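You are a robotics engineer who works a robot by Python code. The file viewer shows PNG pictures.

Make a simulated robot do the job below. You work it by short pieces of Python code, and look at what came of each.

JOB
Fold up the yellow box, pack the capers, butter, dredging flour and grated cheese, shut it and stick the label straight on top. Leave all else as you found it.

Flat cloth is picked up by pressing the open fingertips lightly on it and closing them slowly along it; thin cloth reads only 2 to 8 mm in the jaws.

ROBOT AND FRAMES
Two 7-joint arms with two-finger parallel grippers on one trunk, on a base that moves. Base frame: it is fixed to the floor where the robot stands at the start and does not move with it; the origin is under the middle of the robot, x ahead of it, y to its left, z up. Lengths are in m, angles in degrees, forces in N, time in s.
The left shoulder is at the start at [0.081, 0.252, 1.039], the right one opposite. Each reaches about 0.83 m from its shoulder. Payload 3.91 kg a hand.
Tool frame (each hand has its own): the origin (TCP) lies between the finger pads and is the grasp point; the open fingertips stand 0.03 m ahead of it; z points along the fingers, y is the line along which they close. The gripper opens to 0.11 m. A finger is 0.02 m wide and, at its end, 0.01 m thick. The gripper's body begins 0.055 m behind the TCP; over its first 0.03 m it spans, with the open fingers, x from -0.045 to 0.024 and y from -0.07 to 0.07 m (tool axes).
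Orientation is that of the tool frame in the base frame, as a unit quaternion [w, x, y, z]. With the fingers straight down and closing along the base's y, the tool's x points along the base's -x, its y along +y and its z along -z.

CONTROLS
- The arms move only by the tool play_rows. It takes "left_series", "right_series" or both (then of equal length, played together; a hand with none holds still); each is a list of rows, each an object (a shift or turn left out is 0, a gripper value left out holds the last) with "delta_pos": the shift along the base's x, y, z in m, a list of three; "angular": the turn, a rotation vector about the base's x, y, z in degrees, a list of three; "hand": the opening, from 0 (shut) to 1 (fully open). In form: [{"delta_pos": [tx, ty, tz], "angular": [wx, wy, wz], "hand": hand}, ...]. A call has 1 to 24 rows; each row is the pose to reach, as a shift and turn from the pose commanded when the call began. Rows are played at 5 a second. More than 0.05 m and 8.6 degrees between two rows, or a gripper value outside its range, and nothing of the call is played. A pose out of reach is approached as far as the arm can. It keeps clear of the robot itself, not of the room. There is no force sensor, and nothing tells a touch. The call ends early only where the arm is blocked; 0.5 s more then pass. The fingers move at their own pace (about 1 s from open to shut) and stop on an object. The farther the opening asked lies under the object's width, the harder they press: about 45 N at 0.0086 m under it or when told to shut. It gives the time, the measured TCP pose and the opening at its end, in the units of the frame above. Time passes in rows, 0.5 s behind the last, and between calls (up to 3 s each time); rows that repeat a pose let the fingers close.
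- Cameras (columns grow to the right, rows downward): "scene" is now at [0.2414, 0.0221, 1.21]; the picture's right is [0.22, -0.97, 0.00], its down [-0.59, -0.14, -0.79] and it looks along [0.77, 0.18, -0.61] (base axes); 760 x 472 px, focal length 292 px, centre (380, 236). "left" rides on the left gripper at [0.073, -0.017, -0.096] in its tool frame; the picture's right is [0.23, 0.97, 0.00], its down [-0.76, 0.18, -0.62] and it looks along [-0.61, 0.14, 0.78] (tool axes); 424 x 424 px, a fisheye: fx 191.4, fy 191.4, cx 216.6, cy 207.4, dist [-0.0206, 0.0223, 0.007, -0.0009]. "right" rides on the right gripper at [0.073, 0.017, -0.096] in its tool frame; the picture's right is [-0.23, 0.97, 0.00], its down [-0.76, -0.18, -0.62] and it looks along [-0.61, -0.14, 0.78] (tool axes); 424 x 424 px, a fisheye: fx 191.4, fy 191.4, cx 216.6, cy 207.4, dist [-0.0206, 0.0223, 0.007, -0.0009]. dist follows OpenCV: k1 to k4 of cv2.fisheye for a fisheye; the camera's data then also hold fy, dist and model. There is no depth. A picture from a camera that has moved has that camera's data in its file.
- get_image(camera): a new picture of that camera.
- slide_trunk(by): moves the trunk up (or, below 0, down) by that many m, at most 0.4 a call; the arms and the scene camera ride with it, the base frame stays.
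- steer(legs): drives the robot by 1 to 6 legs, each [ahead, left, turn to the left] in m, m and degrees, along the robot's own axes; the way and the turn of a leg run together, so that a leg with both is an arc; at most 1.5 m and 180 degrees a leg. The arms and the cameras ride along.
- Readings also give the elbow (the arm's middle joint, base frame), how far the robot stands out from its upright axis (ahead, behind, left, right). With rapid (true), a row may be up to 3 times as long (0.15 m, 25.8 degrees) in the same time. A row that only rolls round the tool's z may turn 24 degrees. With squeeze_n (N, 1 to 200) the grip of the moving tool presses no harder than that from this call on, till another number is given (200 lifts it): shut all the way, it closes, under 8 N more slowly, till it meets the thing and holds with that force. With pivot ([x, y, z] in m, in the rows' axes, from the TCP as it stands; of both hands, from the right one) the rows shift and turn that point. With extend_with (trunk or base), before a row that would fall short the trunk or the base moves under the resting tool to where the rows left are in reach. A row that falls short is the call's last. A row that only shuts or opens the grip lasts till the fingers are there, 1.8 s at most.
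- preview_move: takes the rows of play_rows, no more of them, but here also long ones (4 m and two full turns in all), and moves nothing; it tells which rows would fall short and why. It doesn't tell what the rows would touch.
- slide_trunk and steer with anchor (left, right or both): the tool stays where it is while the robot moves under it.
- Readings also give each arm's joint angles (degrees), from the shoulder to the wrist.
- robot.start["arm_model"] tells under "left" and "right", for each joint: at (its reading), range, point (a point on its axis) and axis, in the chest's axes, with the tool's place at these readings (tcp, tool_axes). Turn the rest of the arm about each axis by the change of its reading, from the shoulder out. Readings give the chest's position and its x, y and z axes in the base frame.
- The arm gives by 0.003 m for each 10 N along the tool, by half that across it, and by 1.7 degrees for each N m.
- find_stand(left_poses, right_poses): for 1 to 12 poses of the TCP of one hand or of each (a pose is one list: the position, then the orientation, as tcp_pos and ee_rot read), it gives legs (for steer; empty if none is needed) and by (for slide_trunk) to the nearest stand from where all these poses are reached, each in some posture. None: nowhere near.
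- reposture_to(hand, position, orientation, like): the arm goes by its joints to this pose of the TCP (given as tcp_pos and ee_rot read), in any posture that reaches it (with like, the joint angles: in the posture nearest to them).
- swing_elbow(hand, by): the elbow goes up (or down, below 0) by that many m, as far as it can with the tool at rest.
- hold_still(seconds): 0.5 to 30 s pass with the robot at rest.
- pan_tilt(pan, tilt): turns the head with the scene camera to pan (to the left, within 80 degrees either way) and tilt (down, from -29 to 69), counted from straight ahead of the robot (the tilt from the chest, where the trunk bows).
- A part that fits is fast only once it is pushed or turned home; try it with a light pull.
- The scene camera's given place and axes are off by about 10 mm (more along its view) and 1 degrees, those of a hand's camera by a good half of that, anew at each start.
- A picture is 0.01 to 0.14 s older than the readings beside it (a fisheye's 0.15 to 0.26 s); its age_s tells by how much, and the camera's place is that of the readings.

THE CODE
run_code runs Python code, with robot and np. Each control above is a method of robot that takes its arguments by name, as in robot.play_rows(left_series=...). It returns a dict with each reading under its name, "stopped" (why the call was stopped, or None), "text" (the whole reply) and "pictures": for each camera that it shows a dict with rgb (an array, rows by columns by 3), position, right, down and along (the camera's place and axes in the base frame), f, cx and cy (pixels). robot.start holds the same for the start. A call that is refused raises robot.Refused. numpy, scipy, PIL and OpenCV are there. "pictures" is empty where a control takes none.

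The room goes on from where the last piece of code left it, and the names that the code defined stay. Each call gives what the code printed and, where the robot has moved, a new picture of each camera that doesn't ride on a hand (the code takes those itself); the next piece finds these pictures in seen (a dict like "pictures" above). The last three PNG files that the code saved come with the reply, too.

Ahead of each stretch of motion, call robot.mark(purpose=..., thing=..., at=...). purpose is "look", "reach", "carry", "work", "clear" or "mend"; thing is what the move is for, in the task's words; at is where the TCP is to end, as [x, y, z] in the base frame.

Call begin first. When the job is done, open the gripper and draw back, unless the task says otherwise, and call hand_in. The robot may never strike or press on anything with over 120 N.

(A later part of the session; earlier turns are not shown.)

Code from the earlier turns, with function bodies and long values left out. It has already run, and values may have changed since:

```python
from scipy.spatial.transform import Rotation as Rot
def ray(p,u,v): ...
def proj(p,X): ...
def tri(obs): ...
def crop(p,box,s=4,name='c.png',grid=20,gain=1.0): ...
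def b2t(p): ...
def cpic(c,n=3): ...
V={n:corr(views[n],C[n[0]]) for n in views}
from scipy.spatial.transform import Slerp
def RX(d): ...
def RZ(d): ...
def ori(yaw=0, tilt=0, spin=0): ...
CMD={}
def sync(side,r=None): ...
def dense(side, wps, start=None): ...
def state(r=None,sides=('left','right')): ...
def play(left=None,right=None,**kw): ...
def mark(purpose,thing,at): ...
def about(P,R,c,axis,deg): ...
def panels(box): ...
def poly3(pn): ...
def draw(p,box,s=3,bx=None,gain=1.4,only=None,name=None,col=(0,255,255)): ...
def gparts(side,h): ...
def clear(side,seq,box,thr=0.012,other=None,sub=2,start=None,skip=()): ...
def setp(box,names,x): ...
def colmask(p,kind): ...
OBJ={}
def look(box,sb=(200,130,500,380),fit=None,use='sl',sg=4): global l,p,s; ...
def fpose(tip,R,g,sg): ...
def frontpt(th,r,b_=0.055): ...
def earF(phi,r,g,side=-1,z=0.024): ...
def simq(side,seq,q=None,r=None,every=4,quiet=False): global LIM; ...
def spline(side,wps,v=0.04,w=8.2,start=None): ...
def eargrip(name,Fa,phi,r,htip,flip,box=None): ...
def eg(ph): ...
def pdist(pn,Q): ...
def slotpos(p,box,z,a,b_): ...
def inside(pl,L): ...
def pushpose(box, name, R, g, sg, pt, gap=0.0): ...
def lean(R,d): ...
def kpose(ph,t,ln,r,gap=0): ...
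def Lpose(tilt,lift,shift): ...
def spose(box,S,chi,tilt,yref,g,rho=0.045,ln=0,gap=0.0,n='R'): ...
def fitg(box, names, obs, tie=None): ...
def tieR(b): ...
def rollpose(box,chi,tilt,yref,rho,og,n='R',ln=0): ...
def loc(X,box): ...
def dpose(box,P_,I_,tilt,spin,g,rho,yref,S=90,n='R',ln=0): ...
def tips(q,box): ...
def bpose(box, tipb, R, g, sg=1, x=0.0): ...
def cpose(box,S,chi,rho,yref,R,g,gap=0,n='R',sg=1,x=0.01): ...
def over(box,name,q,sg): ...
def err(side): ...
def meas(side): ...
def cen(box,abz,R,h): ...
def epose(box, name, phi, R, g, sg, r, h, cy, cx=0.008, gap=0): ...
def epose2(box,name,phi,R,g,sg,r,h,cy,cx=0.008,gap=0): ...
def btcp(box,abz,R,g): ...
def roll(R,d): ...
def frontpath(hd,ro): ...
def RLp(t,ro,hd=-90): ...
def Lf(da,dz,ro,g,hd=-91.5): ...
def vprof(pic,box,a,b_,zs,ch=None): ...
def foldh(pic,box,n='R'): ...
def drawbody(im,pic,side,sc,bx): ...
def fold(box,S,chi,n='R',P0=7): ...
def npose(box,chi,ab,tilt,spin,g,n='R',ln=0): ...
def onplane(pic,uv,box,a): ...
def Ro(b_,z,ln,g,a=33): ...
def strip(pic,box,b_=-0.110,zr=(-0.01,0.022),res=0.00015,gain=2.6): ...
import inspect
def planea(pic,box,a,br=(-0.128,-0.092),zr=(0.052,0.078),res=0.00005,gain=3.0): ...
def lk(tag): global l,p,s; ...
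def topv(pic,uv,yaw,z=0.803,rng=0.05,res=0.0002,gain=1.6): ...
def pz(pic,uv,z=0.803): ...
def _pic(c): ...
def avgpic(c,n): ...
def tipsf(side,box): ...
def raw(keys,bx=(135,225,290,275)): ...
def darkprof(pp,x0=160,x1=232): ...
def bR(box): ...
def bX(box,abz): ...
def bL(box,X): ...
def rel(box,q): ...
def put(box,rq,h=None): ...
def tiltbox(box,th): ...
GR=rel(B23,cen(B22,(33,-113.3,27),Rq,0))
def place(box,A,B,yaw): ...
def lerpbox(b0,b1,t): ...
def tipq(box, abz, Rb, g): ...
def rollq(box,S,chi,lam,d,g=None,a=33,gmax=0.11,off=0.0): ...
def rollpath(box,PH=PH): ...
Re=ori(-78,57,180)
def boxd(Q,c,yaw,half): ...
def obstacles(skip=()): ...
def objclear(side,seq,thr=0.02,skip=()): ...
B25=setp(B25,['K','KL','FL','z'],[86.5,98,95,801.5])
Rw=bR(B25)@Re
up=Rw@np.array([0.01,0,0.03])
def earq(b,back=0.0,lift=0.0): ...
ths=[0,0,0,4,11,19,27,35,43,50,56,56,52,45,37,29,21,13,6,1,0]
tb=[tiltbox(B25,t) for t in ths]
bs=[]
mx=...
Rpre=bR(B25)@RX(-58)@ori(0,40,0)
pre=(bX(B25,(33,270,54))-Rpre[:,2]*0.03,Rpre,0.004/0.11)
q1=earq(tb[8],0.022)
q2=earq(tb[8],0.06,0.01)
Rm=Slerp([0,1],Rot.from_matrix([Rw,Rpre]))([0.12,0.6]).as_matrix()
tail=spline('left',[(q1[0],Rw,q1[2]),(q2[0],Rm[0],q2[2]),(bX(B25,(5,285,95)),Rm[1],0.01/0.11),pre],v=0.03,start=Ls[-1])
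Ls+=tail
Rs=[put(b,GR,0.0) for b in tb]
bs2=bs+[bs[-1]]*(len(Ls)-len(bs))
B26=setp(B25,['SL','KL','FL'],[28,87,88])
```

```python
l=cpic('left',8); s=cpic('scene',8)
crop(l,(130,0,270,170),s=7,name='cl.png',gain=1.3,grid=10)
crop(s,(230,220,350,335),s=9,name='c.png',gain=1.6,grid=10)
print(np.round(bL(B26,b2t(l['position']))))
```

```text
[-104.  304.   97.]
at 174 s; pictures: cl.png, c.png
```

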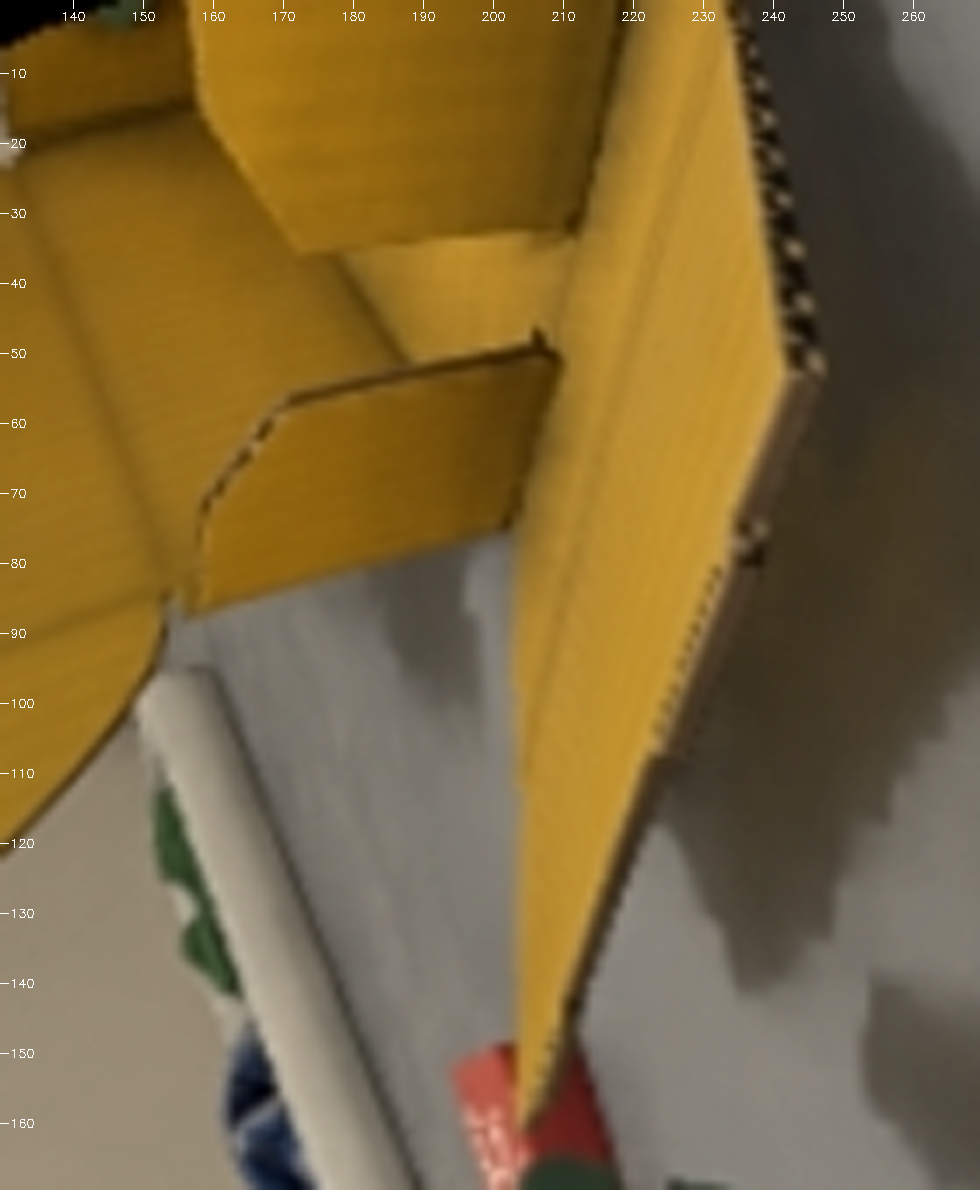

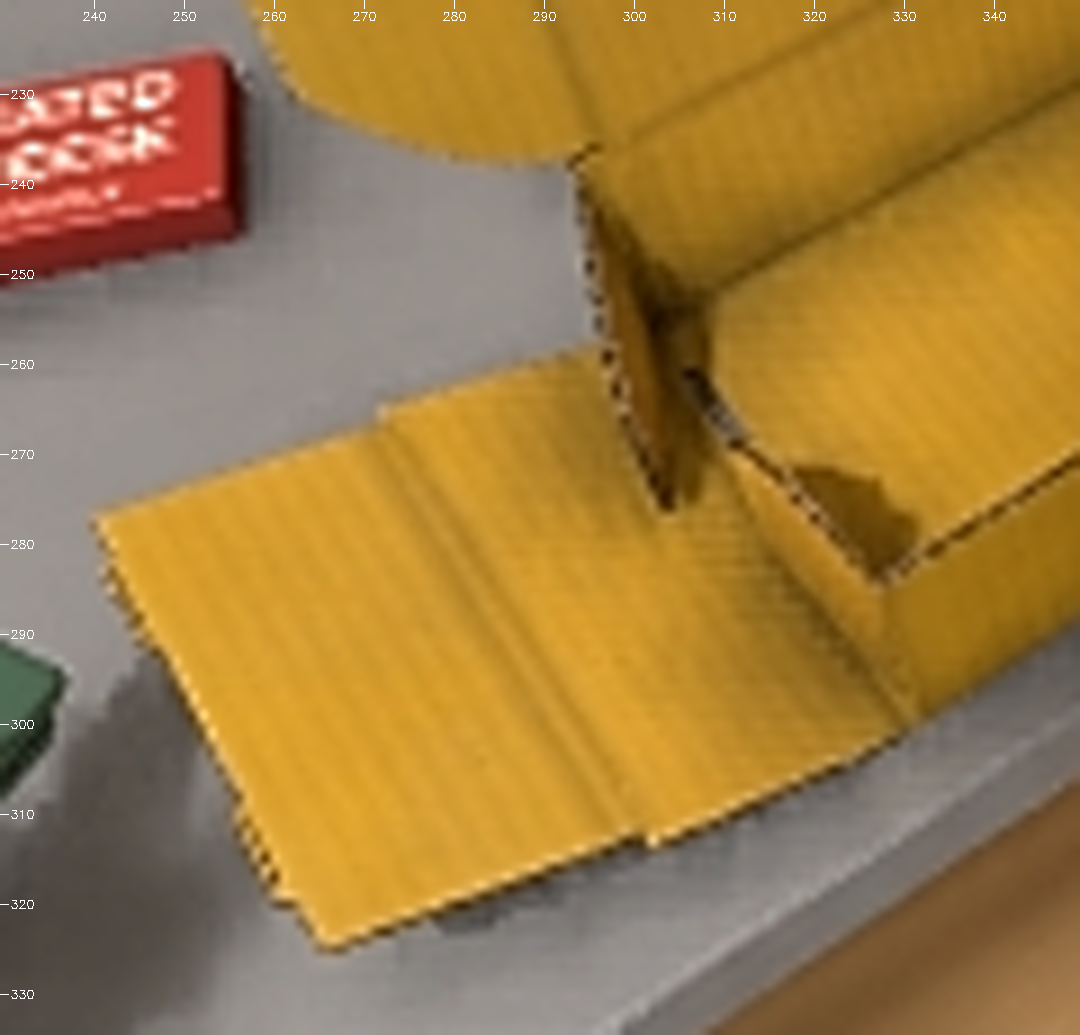

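```python
pn=panels(B26); print({k:np.round([bL(B26,x) for x in poly3(pn[k])]).tolist() for k in ('IL','KL')})
obs=[(l,'IL',(0.064,0.063,0),(244.5,52)),(l,'IL',(0.064,-0.063,0),(204.3,161)),(s,'IL',(0.064,-0.063,0),(240.5,277)),(s,'IL',(0.064,0.063,0),(266,324.5)),
(l,'KL',(0.063,-0.048,0),(171,56.5)),(l,'KL',(0.0,-0.063,0),(157,87)),(s,'KL',(0.0,-0.063,0),(293.5,237.5)),(s,'KL',(0.063,-0.048,0),(303,275.5)),(s,'F',(0.065,-0.113,0),(327.5,283.5)),(l,'FL',(0.063,0.048,0),(172,35.5))]
B27=fitg(B26,['a','b','SL','IL','K','KL','FL'],obs)
draw(l,B27,s=5,bx=(130,0,270,170),name='cl.png',gain=1.3)
print(np.round([bL(B27,x) for x in poly3(panels(B27)['KL'])],1).tolist())
```

```text
{'IL': [[63.0, 180.0, 34.0], [63.0, 236.0, 64.0], [-63.0, 236.0, 64.0], [-63.0, 180.0, 34.0]], 'KL': [[68.0, 113.0, 2.0], [5.0, 116.0, 6.0], [8.0, 116.0, 52.0], [32.0, 115.0, 64.0], [72.0, 113.0, 63.0]]}
{'a': 425.4, 'b': -490.2, 'SL': 33.1, 'IL': -27.2, 'K': 88.0, 'KL': 69.8, 'FL': 86.3} res [-0.2 -0.9  2.   0.4 -0.8 -1.1 -0.4  0.2 -0.1 -0.5 -0.  -0.9  0.   0.7 -4.3 -9.9 -1.5 -0.6 -1.5  0.7]
[[68.1, 113.0, 2.0], [9.0, 134.7, 4.1], [10.6, 134.7, 50.0], [32.6, 126.8, 63.3], [70.2, 113.0, 63.0]]
at 174 s; pictures: cl.png
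```

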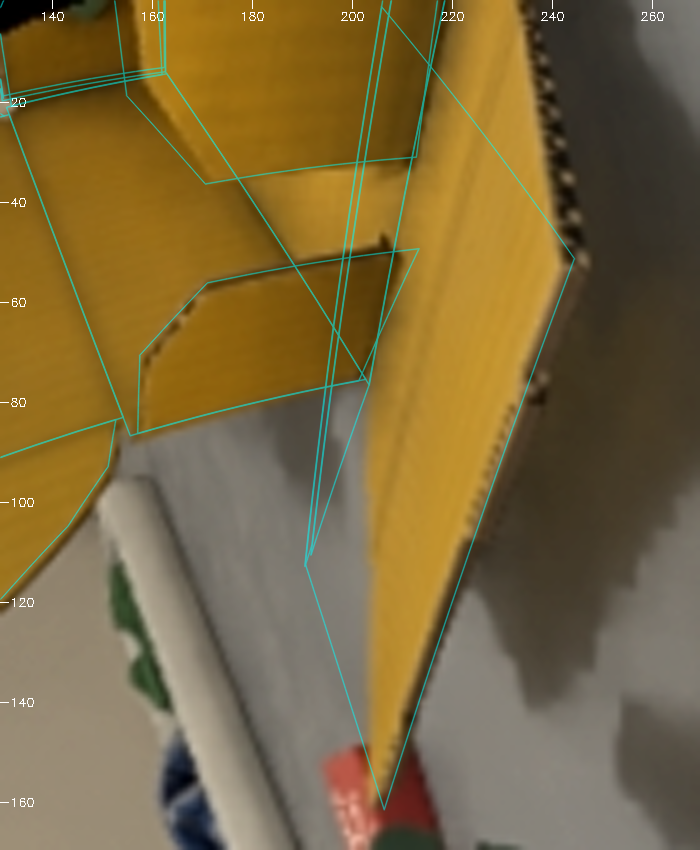

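```python
obs2=obs[:7]+obs[8:]+[(l,'SL',(0,-0.068,0),(203,76)),(s,'SL',(0.066,0.068,0),(302,313.3)),(s,'SL',(0.066,-0.068,0),(271.8,265.3))]
B27=fitg(B26,['a','b','z','SL','K','KL','FL'],obs2)
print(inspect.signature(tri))
X=tri([(l,209.3,50),(s,303.7,276)]) if False else None
def tri2(obs):
    A=np.zeros((3,3)); b=np.zeros(3)
    for pp,uv in obs:
        o,d=ray(pp,uv[0],uv[1]); d=d/np.linalg.norm(d); M=np.eye(3)-np.outer(d,d); A+=M; b+=M@o
    X=np.linalg.solve(A,b); return b2t(X),[np.round(proj(pp,X)[0]-np.array(uv),1) for pp,uv in obs]
X,res=tri2([(l,(209.3,50)),(s,(303.7,276))]); print(np.round(bL(B27,X),1),res)
draw(l,B27,s=5,bx=(130,0,270,170),name='cl.png',gain=1.3)
draw(s,B27,s=8,bx=(230,220,350,335),name='c.png',gain=1.5)
print(np.round([bL(B27,x) for x in poly3(panels(B27)['KL'])],1).tolist())
```

```text
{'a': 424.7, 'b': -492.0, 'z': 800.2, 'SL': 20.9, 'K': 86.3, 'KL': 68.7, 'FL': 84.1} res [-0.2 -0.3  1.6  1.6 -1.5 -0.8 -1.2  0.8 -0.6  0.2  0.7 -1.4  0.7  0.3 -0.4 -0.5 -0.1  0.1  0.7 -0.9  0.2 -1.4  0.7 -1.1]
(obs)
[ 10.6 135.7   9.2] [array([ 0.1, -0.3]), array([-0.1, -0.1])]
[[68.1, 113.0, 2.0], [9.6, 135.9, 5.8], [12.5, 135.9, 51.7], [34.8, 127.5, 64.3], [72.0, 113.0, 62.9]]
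at 174 s; pictures: cl.png, c.png
```

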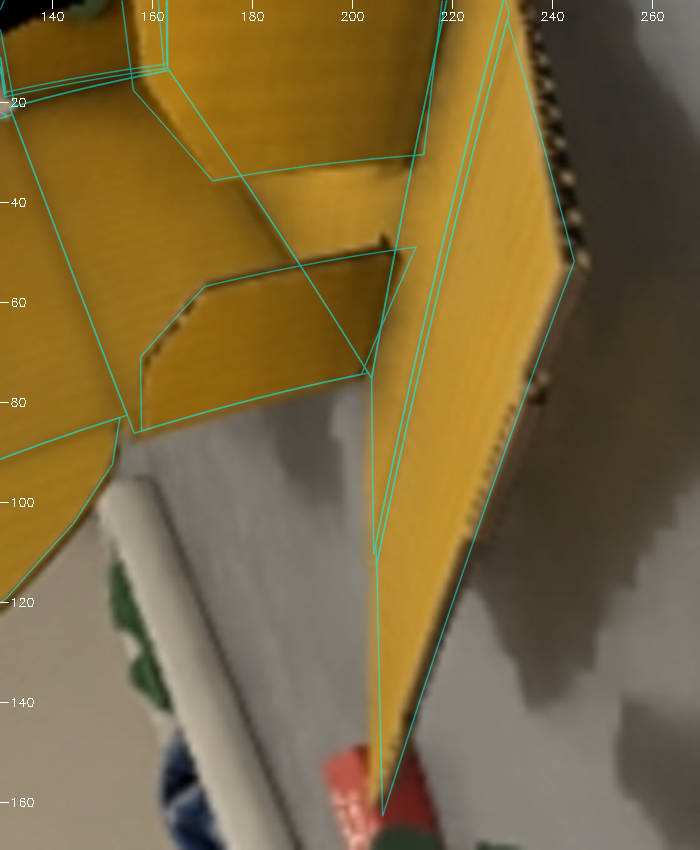

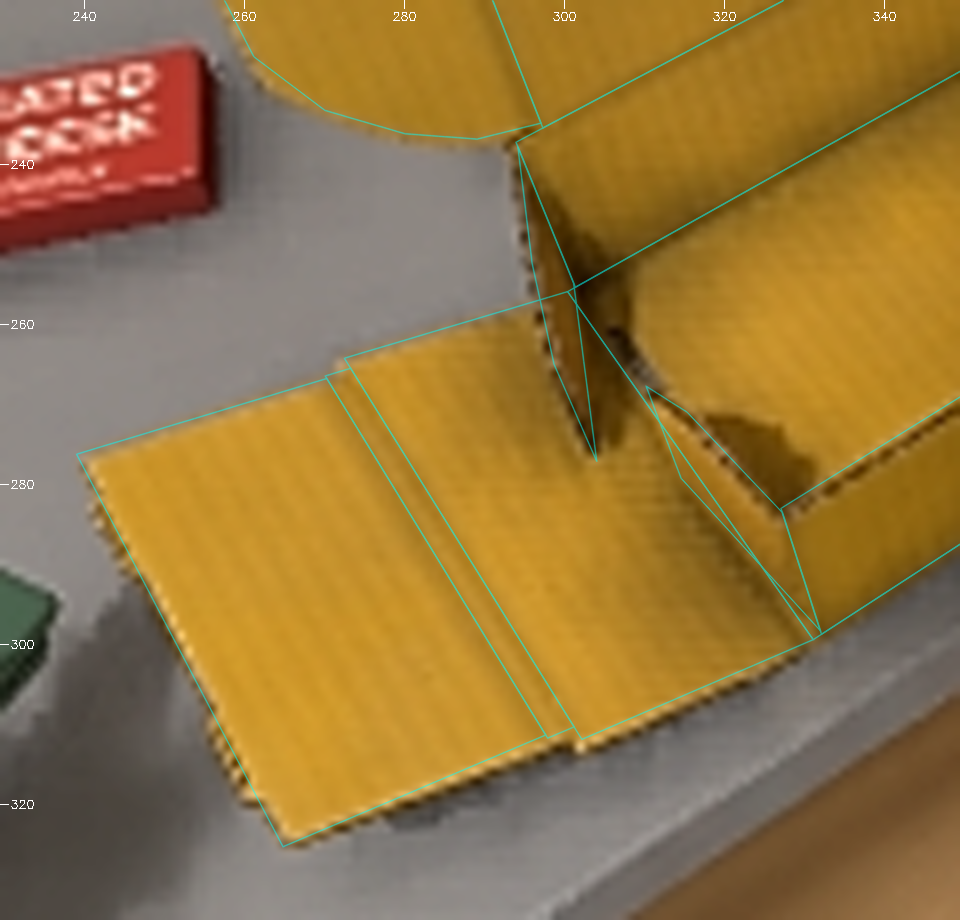

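```python
B28=setp(B27,['a','b','z','yaw'],[421.5,-490.8,801.3,-1.6])
def rollq2(box,ph,lam,d,g=None,off=0.0,a=33):
    S=min(ph,90); q,b=rollq(box,S,ph-S,lam,d,g,a=a,off=0.0); n=-panels(b)['IL'][0][:3,2]
    o=over(b,'IL',q,-1)
    return (q[0]+n*(max(o-0.0002,0)+off),q[1],q[2]),b
A0,b0=rollq2(B28,21,50,54,0.004,off=0.004)
e_b=bR(B28)[:,1]
Am=(A0[0]+e_b*0.022+[0,0,0.003],bR(B28)@RX(-52)@ori(0,40,0),A0[2])
st=[rollq2(B28,ph,lam,d,g) for ph,lam,d,g in ((25,52,54,0.004),(31,56,54,0.004),(38,61,54,0.006),(46,65,53,0.011))]
Ls=[Am,A0]+[x[0] for x in st]; bs=[b0,b0]+[x[1] for x in st]
for q in Ls: print(tips(q,B28))
clear('left',Ls,bs,thr=0.010); objclear('left',Ls)
```

```text
[array([ 33., 267.,  27.]), array([ 33., 265.,  30.])]
[array([ 33., 246.,  23.]), array([ 33., 243.,  26.])]
[array([ 33., 241.,  37.]), array([ 33., 238.,  40.])]
[array([ 33., 233.,  52.]), array([ 33., 231.,  55.])]
[array([ 33., 225.,  63.]), array([ 33., 222.,  68.])]
[array([ 33., 216.,  70.]), array([ 33., 211.,  80.])]
0 [ 0.443 -0.207  0.844] body:table 5
1 [ 0.443 -0.229  0.841] body:table 4 f-:IL 1
2 [ 0.442 -0.234  0.854] body:table 10 f-:IL 1
3 [ 0.442 -0.24   0.867] f-:IL 0
4 [ 0.442 -0.247  0.878] f-:IL -0
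5 [ 0.442 -0.257  0.886] f-:IL -0
at 174 s; pictures: none, as the robot has not moved
```

```python
A0,b0=rollq2(B28,21,44,55,0.004,off=0.003)
Am=(A0[0]+e_b*0.022+[0,0,0.008],bR(B28)@RX(-50)@ori(0,40,0),A0[2])
st=[rollq2(B28,ph,lam,d,g) for ph,lam,d,g in ((25,48,55,0.004),(31,53,54,0.004),(38,59,54,0.006),(46,64,53,0.011))]
Ls=[Am,A0]+[x[0] for x in st]; bs=[b0,b0]+[x[1] for x in st]
for q in Ls: print(tips(q,B28))
clear('left',Ls,bs,thr=0.012); objclear('left',Ls)
mark('work','yellow box: raise the left side wall',Ls[-1][0])
r=play(left=Ls); state(sides=('right',))
look(bs[-1],sb=(200,110,480,370));
```

```text
[array([ 33., 268.,  33.]), array([ 33., 265.,  36.])]
[array([ 33., 248.,  23.]), array([ 33., 245.,  26.])]
[array([ 33., 243.,  37.]), array([ 33., 240.,  40.])]
[array([ 33., 234.,  51.]), array([ 33., 232.,  54.])]
[array([ 33., 226.,  63.]), array([ 33., 222.,  68.])]
[array([ 33., 216.,  71.]), array([ 33., 211.,  80.])]
0 [ 0.443 -0.207  0.851] f-:IL 12
1 [ 0.443 -0.229  0.843] f-:IL 1
2 [ 0.442 -0.233  0.855] f-:IL 1
3 [ 0.442 -0.24   0.868] f-:IL 1
4 [ 0.442 -0.248  0.879] f-:IL -0
5 [ 0.442 -0.257  0.887] f-:IL -0
left tcp [ 0.4445 -0.2588  0.8848] err mm [ 2.8 -1.7 -2.1] deg [0.1 0.2 0.3] gap 0.0111 q [34.9, 34.2, -47.3, 114.5, 0.2, -33.8, 109.7] elbow [0.193 0.154 0.932]
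t 175.5 stopped None out [0.603, 0.28, 0.498, 0.467] chest [-0.032 -0.22   1.209]
right tcp [ 0.4331 -0.6031  0.8519] err mm [ 1.3 -0.3  0.4] deg [ 1.3 -0.3  0.1] gap 0.0088 q [40.0, 26.8, -22.4, 98.6, 27.3, -67.2, 11.0] elbow [ 0.01  -0.636  0.93 ]
t 175.5 stopped None out [0.603, 0.28, 0.498, 0.467] chest [-0.032 -0.22   1.209]
at 176 s; pictures: scene, c.png, cl.png, cr.png
```

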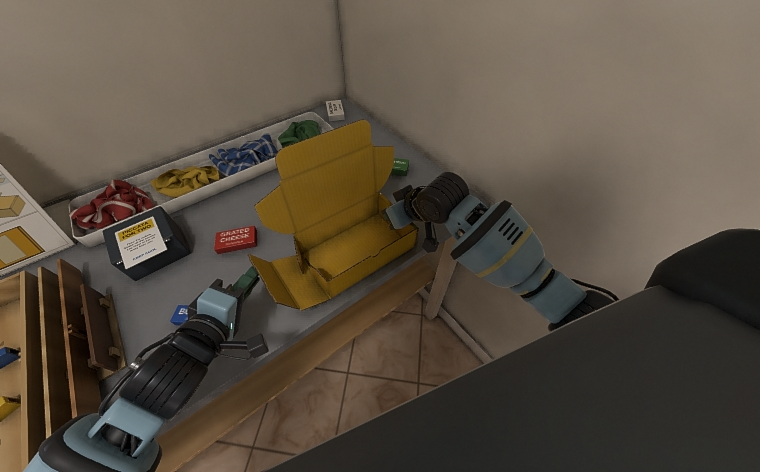

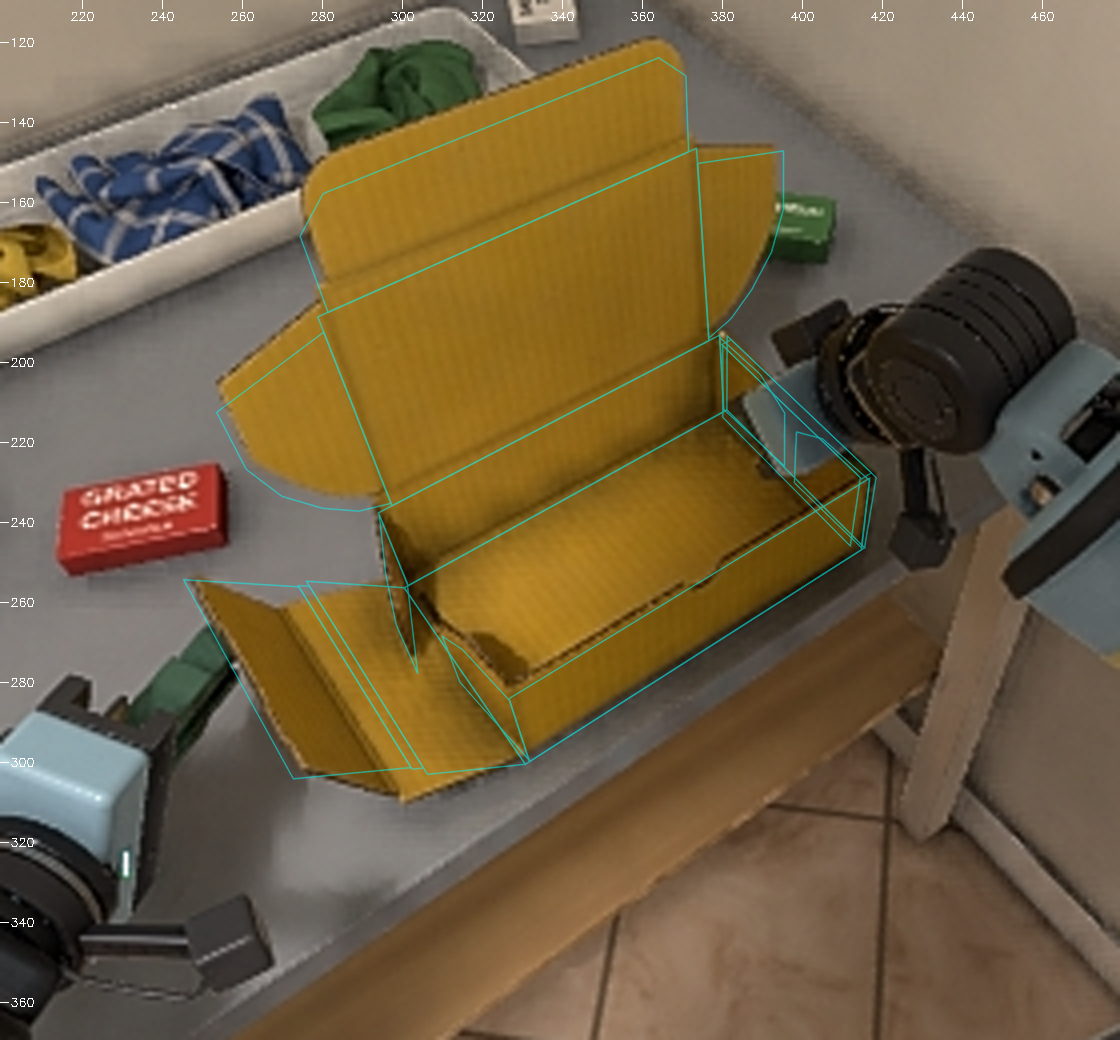

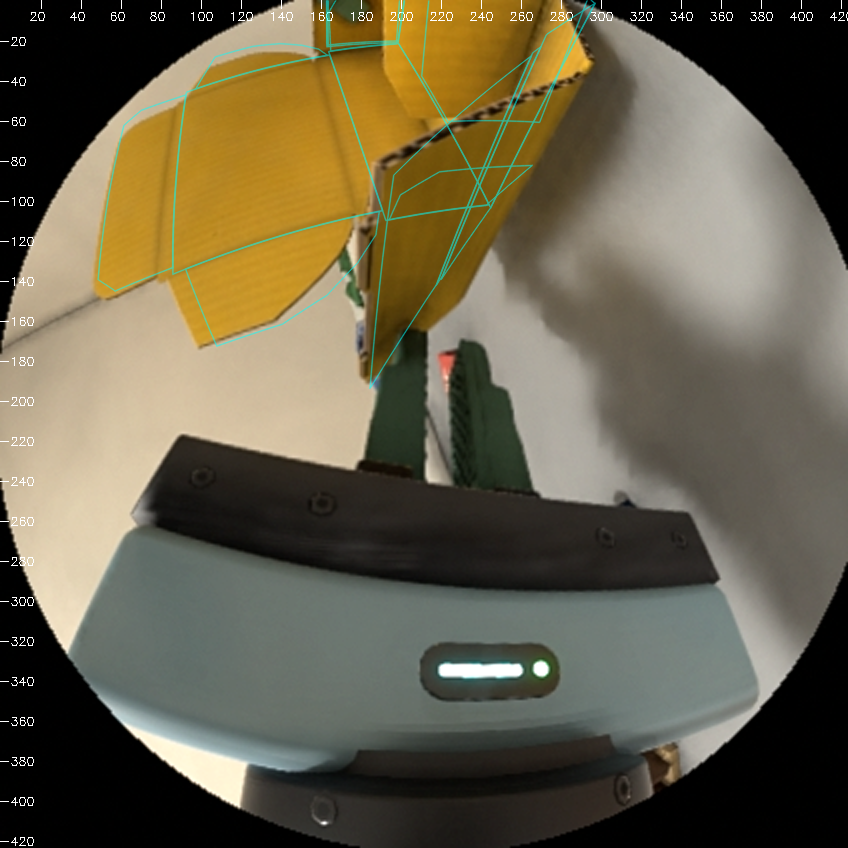

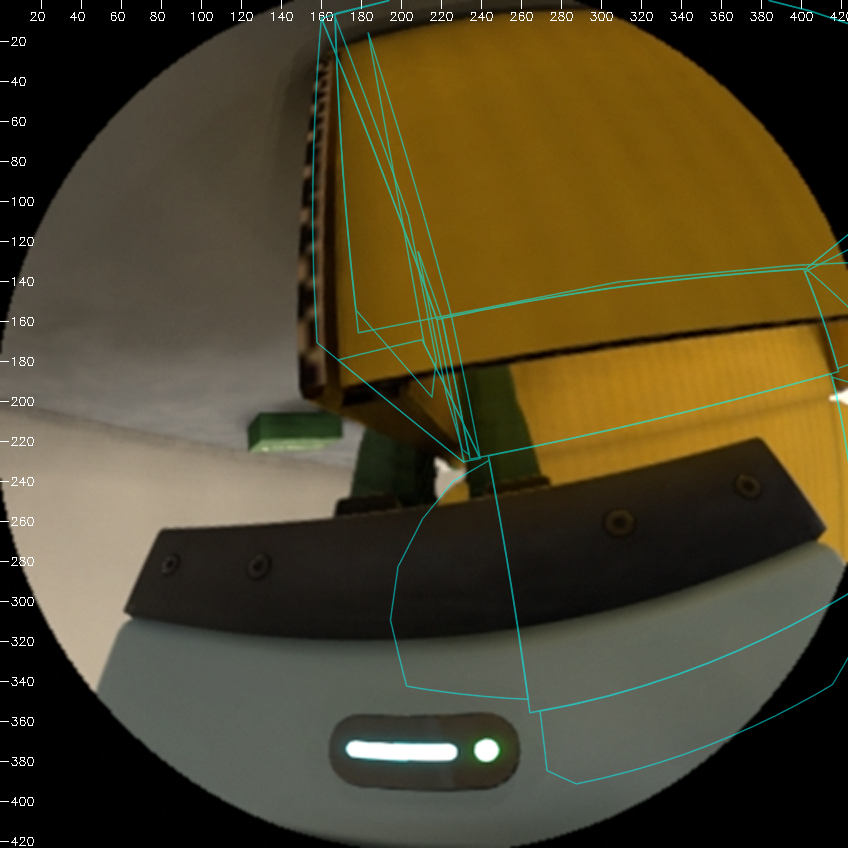

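```python
l=cpic('left',6); s=cpic('scene',8)
crop(s,(230,220,350,335),s=9,name='c.png',gain=1.6,grid=10)
crop(l,(150,0,320,200),s=5,name='cl.png',gain=1.5,grid=10)
```

```text
at 176 s; pictures: c.png, cl.png
```

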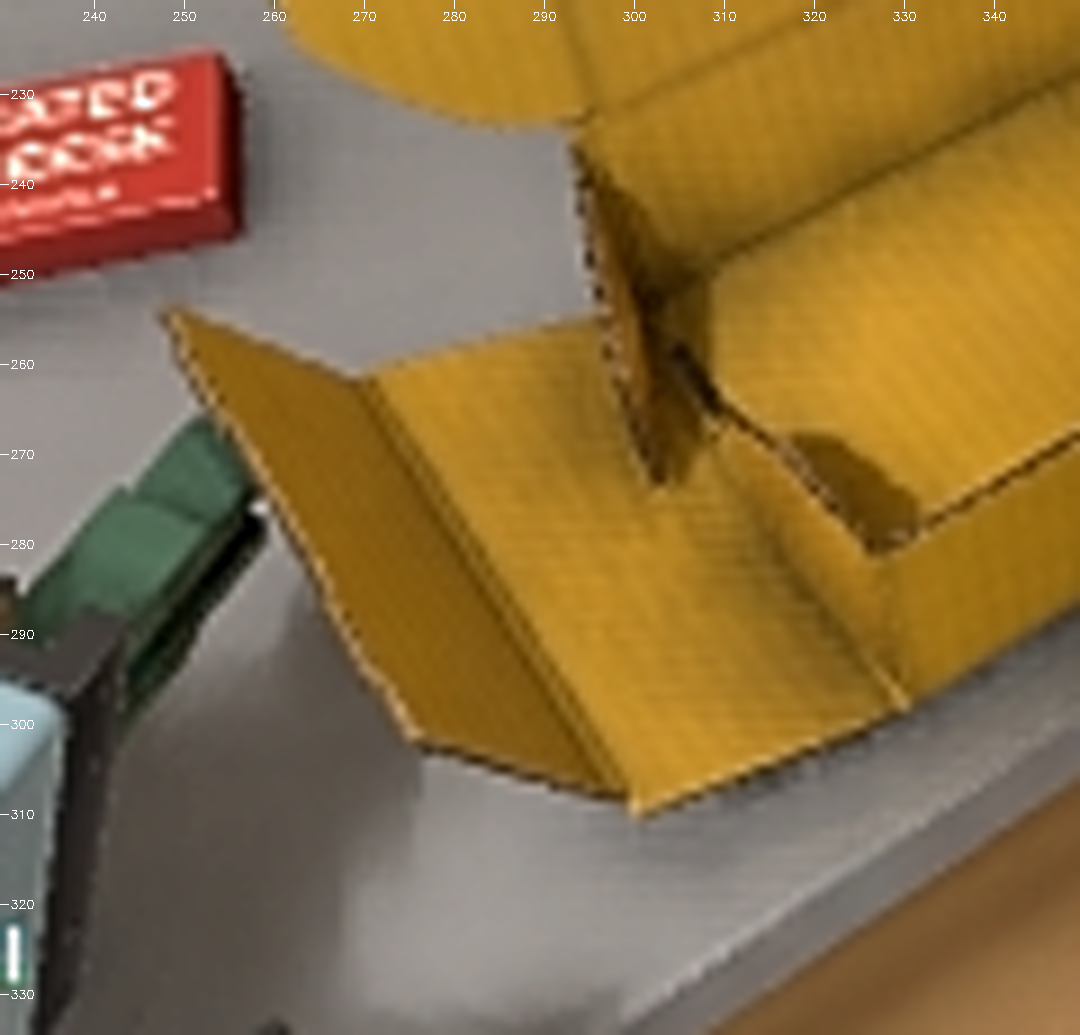

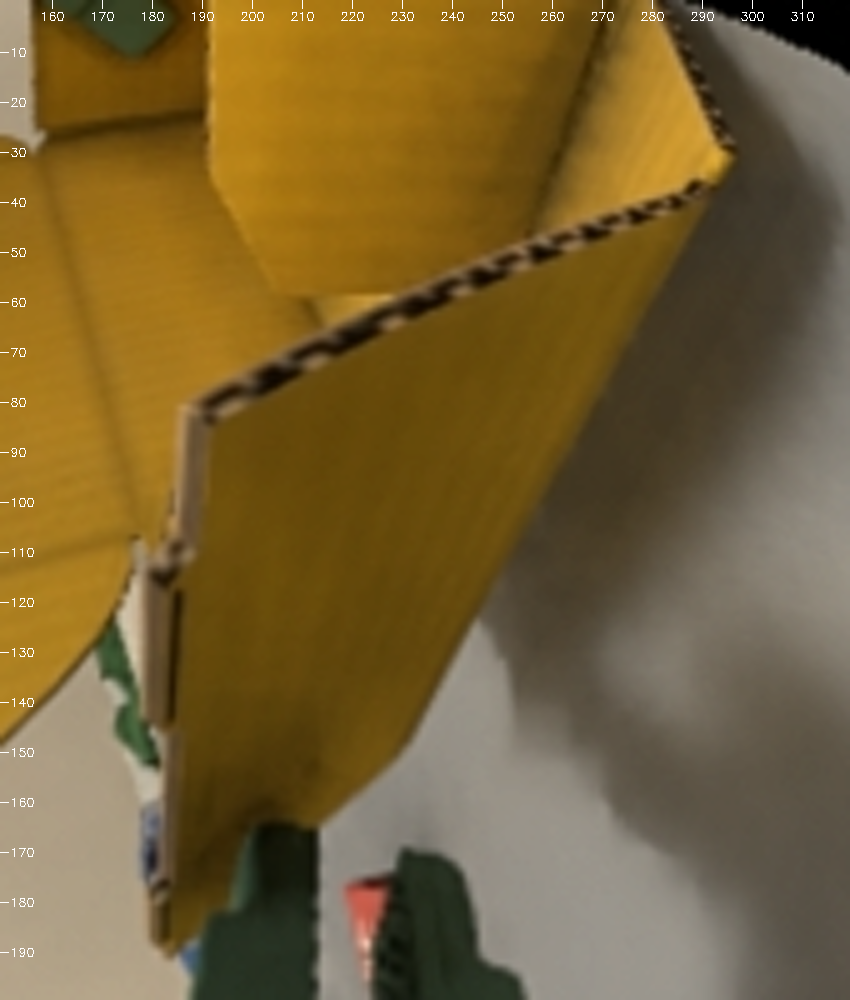

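```python
def oq(box,O,lam,tilt,g,a):
    R=bR(box)@RX(-lam)@ori(0,tilt,0); X=bX(box,(a,O[0],O[1])); return (X-R@np.array([0,g/2,0.03]),R,g/0.11)
def crease(S,lam,ov=7):
    c=np.array([115.5+73*np.cos(np.radians(S)),73*np.sin(np.radians(S))]); L=np.radians(lam)
    return c+1.4*np.array([np.cos(L),-np.sin(L)])-ov*np.array([np.sin(L),np.cos(L)])
def gto(O,lam,bN): return (O[0]-bN)/np.cos(np.radians(lam))*1e-3
def st_(S,chi,kl): return setp(B28,['SL','PL','IL','KL'],[S,0,chi,kl])
print(tips(CMD['left'],B28))
wp=[oq(B28,(243,72),58,34,0.012,27),oq(B28,(250,74),40,22,0.045,23),oq(B28,(228,55),31,15,0.05,22),oq(B28,(202,35),27,14,0.05,22),oq(B28,crease(21,24)+[2,-1],24,14,0.046,22)]
L1=spline('left',wp,v=0.025,w=7)
for q in L1: print(tips(q,B28),round(q[2]*110))
bs1=[st_(21,25,69)]*len(L1); clear('left',L1,bs1,thr=0.01,sub=1); objclear('left',L1)
print('--- push the ear, raise')
L2=[];bs2=[]
for S,lam,bN,kl in ((21,22,130,80),(21,21,121,91),(28,17,121,91),(36,13,121,91),(44,10,121,91),(52,9,122,88)):
    O=crease(S,lam); L2.append(oq(B28,O,lam,14,gto(O,lam,bN),22)); bs2.append(st_(S,max(25,90-lam-S),kl)); print(tips(L2[-1],B28),round(L2[-1][2]*110))
clear('left',L2,bs2,thr=0.012,sub=1,start=L1[-1]); simq('left',L1+L2,every=4)
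```

```text
[array([ 33., 216.,  71.]), array([ 33., 211.,  80.])]
[array([ 28., 241.,  72.]), array([ 28., 235.,  82.])] 12
[array([ 26., 244.,  73.]), array([ 26., 235.,  86.])] 16
[array([ 25., 247.,  74.]), array([ 25., 229.,  95.])] 28
[array([ 24., 250.,  75.]), array([ 24., 221., 102.])] 40
[array([ 23., 248.,  72.]), array([ 23., 211., 101.])] 47
[array([ 22., 234.,  60.]), array([ 22., 192.,  87.])] 50
[array([ 22., 217.,  48.]), array([ 22., 174.,  72.])] 50
[array([ 22., 200.,  34.]), array([ 22., 156.,  56.])] 50
[array([ 22., 184.,  18.]), array([ 22., 142.,  37.])] 46
0 [ 0.439 -0.233  0.89 ] f+:IL 7 f-:IL 5
1 [ 0.439 -0.231  0.896] f-:IL 9
6 [ 0.442 -0.281  0.886] f+:IL 1
7 [ 0.442 -0.3    0.872] f+:IL -1
8 [ 0.441 -0.316  0.855] body:IL 8 f+:SL 7 f+:PL 2 f+:IL -1 f-:KL -1
--- push the ear, raise
[array([ 22., 182.,  19.]), array([ 22., 130.,  40.])] 56
[array([ 22., 182.,  19.]), array([ 22., 121.,  43.])] 66
[array([ 22., 179.,  27.]), array([ 22., 121.,  45.])] 61
[array([ 22., 174.,  36.]), array([ 22., 121.,  48.])] 55
[array([ 22., 168.,  44.]), array([ 22., 121.,  52.])] 48
[array([ 22., 161.,  50.]), array([ 22., 122.,  57.])] 39
0 [ 0.441 -0.324  0.858] body:IL 4 f+:SL 5 f+:PL -0 f+:IL -0 f-:KL -1
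1 [ 0.441 -0.329  0.859] body:IL 4 conn:DL 9 f+:SL 5 f+:PL -0 f+:IL -0 f-:KL -1
2 [ 0.441 -0.333  0.865] body:IL 5 conn:DL 7 f+:SL 5 f+:PL -0 f+:IL -0 f-:KL -1
3 [ 0.441 -0.337  0.872] body:IL 4 conn:DL 7 f+:SL 4 f+:PL -0 f+:IL -0 f-:KL -1
4 [ 0.44  -0.342  0.878] body:IL 4 conn:DL 8 f+:SL 4 f+:PL -0 f+:IL -0 f-:KL -1
5 [ 0.44  -0.345  0.884] body:IL 4 conn:DL 8 f+:SL 3 f+:PL -0 f+:IL -0 f-:KL -1
3 [ 0.44  -0.237  0.91 ] [ 61.  46. -63. 119.  37. -51.  94.] elbow [0.28 0.18 1.02] wrist [ 0.37 -0.12  1.04] 
7 [ 0.442 -0.3    0.872] [ 72.  30. -72. 103.  48. -67.  86.] elbow [0.33 0.09 1.03] wrist [ 0.4  -0.22  1.04] 
11 [ 0.441 -0.333  0.865] [ 76.  20. -75.  94.  47. -76.  86.] elbow [0.34 0.03 1.03] wrist [ 0.4  -0.28  1.04] 
14 [ 0.44  -0.345  0.884] [ 81.  14. -77.  90.  50. -85.  86.] elbow [ 0.35 -0.01  1.05] wrist [ 0.4  -0.32  1.07]
at 176 s; pictures: none, as the robot has not moved
```

```python
wp=[oq(B28,(243,72),58,34,0.012,27),oq(B28,(250,74),40,22,0.044,23),oq(B28,(228,55),31,15,0.046,22),oq(B28,(202,35),27,14,0.044,22),oq(B28,crease(21,24)+[2,-1],24,14,0.042,22)]
L1=spline('left',wp,v=0.025,w=7)
R0=put(B25,GR,0.0); ea=bR(B25)[:,0]
Pq,Rq2=about(R0[0],R0[1],bX(B25,(0,-115,0)),ea,-2.2); Rpl=(Pq,Rq2,0.0)
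mark('mend','yellow box: push the back left ear in and lift the side wall',L1[-1][0])
r=play(left=L1,right=[R0,Rpl])
print(tipsf('left',B28))
look(st_(21,45,72),sb=(200,110,480,370));
```

```text
STOPPED t: 177.9
left_tcp_pos: [0.5135, 0.146, 0.8813]
left_ee_rot: [0.187, -0.412, 0.885, -0.113]
left_finger_gap: 0.0587
left_joint angles: [75.1, 28.9, -72.6, 102.4, 48.8, -73.3, 85.6]
left_elbow: [0.1665, 0.3032, 1.0367]
right_tcp_pos: [0.7472, -0.0829, 0.8538]
right_ee_rot: [0.322, -0.374, 0.861, 0.119]
right_finger_gap: 0.0088
right_joint angles: [40.2, 27.3, -22.7, 99.2, 23.8, -68.3, 12.0]
right_elbow: [0.4855, -0.4129, 0.9341]
left joints allow a turn about the tool's z of: [300.0, -130.0]
right joints allow a turn about the tool's z of: [130.0, -280.0]
trunk travel left (down, up): [-0.461, 0.054]
robot x, y, heading: [0.1242, -0.1824, 33.2]
stands out: [0.605, 0.28, 0.458, 0.47]
chest position: [0.144, -0.1679, 1.2095]
chest axes: [[0.7924, 0.5141, -0.3284], [-0.5443, 0.8389, -0.0002], [0.2754, 0.1788, 0.9446]]
head pan, tilt: [-21.9, 51.9]
stopped in row 9 (left hand): the arm was blocked; the commanded pose is now the measured one
left tcp [ 0.4491 -0.2886  0.8813] err mm [ 7.9 25.9 26.7] deg [ 3.3 -0.8  0.5] gap 0.0587 q [75.1, 28.9, -72.6, 102.4, 48.8, -73.3, 85.6] elbow [0.338 0.076 1.037]
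right tcp [ 0.4319 -0.6153  0.8538] err mm [  0.2 -14.4   2.4] deg [ 0.1 -0.1 -1.4] gap 0.0088 q [40.2, 27.3, -22.7, 99.2, 23.8, -68.3, 12.0] elbow [ 0.011 -0.637  0.934]
t 177.9 stopped stopped in row 9 (left hand): the arm was blocked; the commanded pose is now the measured one out [0.605, 0.28, 0.458, 0.47] chest [-0.031 -0.219  1.21 ]
[array([ 29.5, 220.1,  42.5]), array([ 29.7, 165.2,  63.2])]
at 178 s; pictures: scene, c.png, cl.png, cr.png
```

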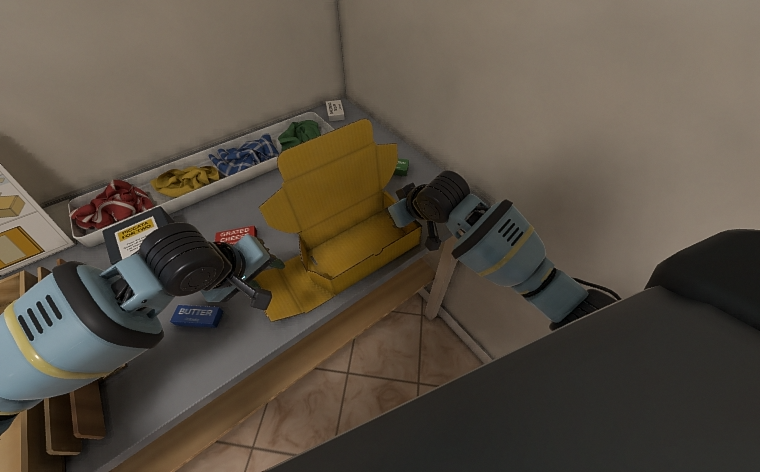

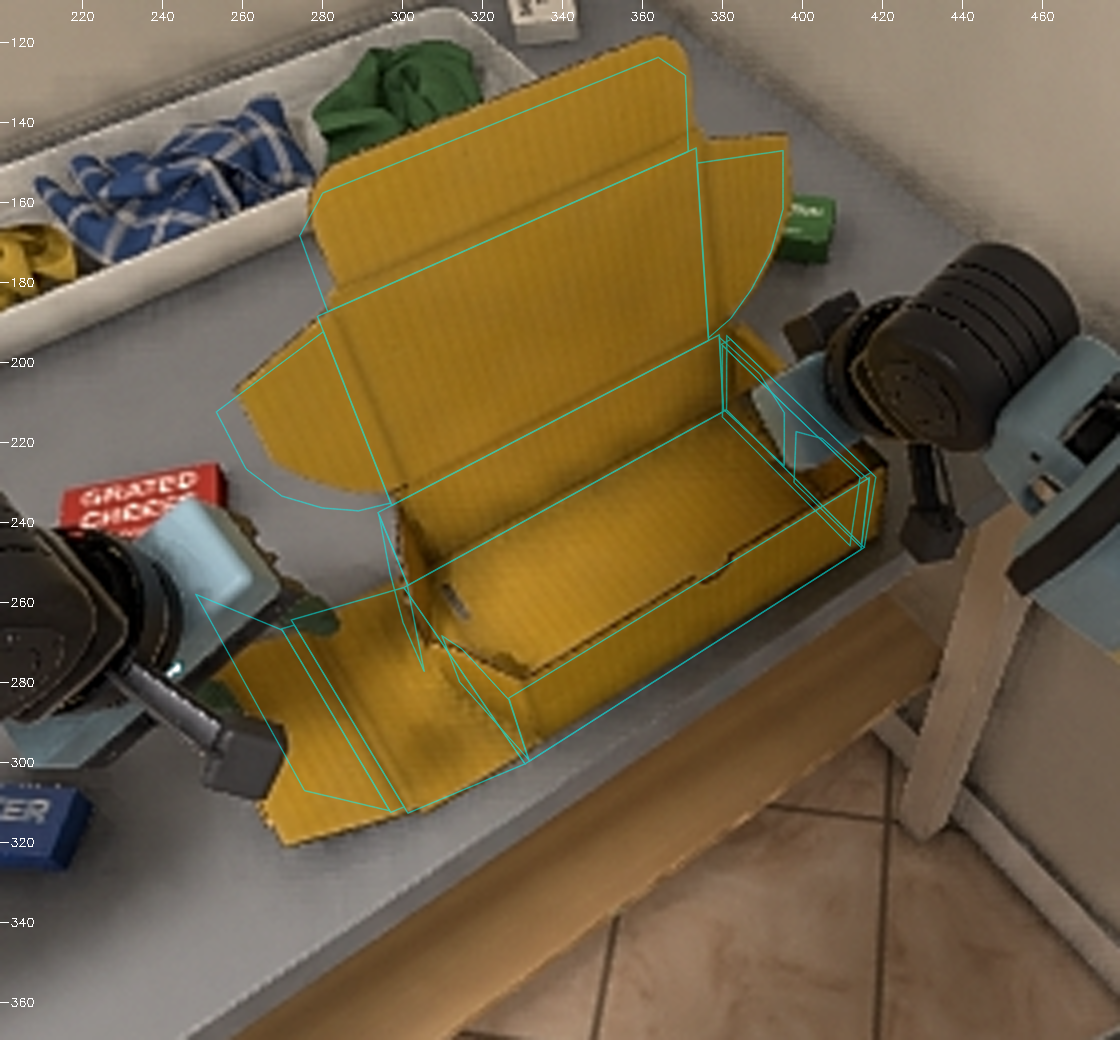

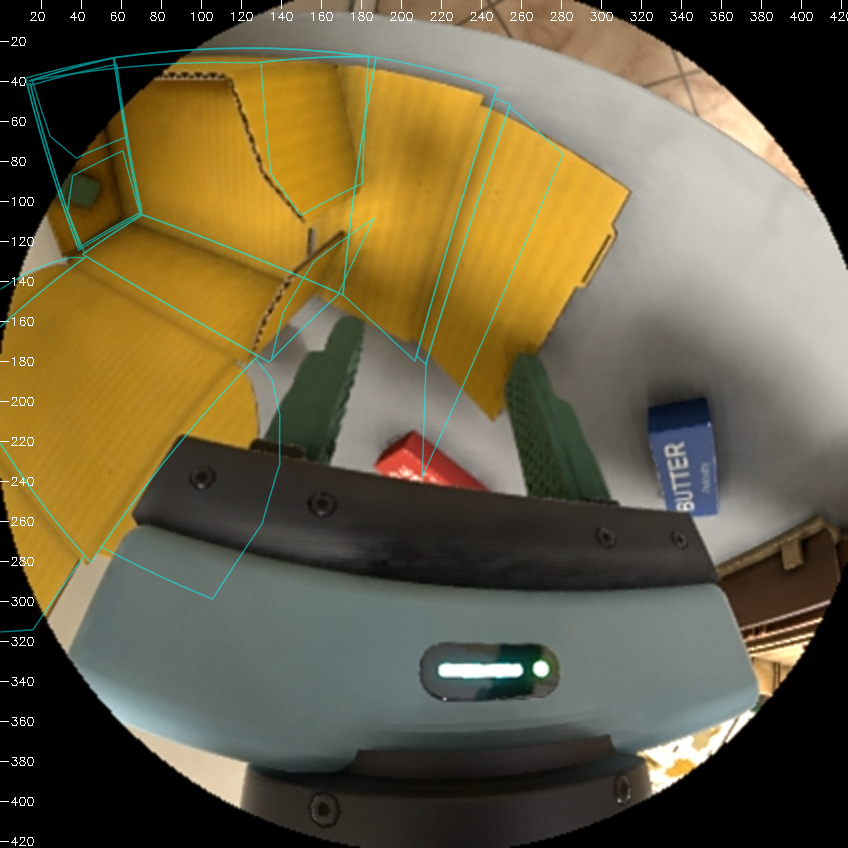

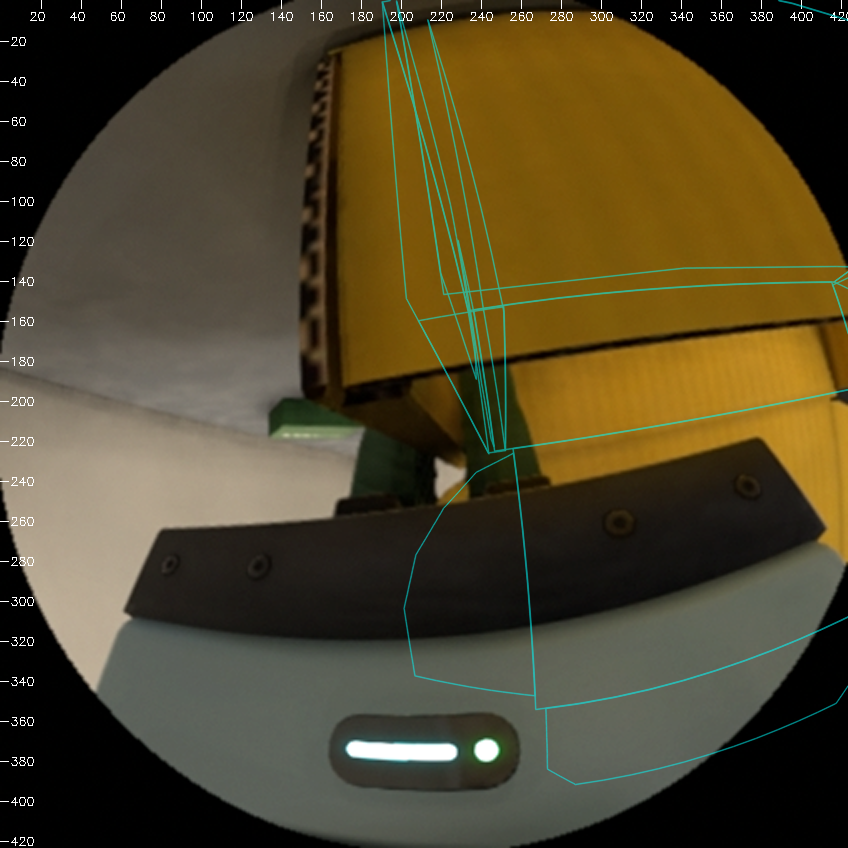

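```python
V['blk2_l']=l; V['blk2_s']=s
Rold=CMD['right']; sync('left')
P_,R_,_=CMD['left']
mark('mend','yellow box: take the left finger off the panel edge',P_+[0,0.025,0.03])
r=play(left=[(P_+[0,0.012,0.006],R_,0.066/0.11),(P_+[0,0.022,0.02],R_,0.066/0.11),(P_+[0,0.025,0.03],R_,0.066/0.11)])
state(sides=('right',)); print(tipsf('left',B28))
look(st_(21,5,72),sb=(200,110,480,370));
```

```text
left tcp [ 0.4493 -0.2614  0.913 ] err mm [0.2 2.3 1.7] deg [-0.9 -0.1  0.2] gap 0.0656 q [75.9, 34.0, -69.8, 108.2, 52.2, -75.1, 85.2] elbow [0.339 0.109 1.052]
t 179.1 stopped None out [0.605, 0.28, 0.486, 0.47] chest [-0.031 -0.219  1.209]
right tcp [ 0.4323 -0.6158  0.855 ] err mm [  0.5 -14.9   3.6] deg [ 0.1 -0.  -1.3] gap 0.0088 q [40.3, 27.2, -22.8, 99.1, 23.7, -68.3, 12.0] elbow [ 0.007 -0.64   0.933]
t 179.1 stopped None out [0.605, 0.28, 0.486, 0.47] chest [-0.031 -0.219  1.209]
[array([ 29. , 250. ,  72.7]), array([ 29.4, 189. ,  96.8])]
at 179 s; pictures: scene, c.png, cl.png, cr.png
```

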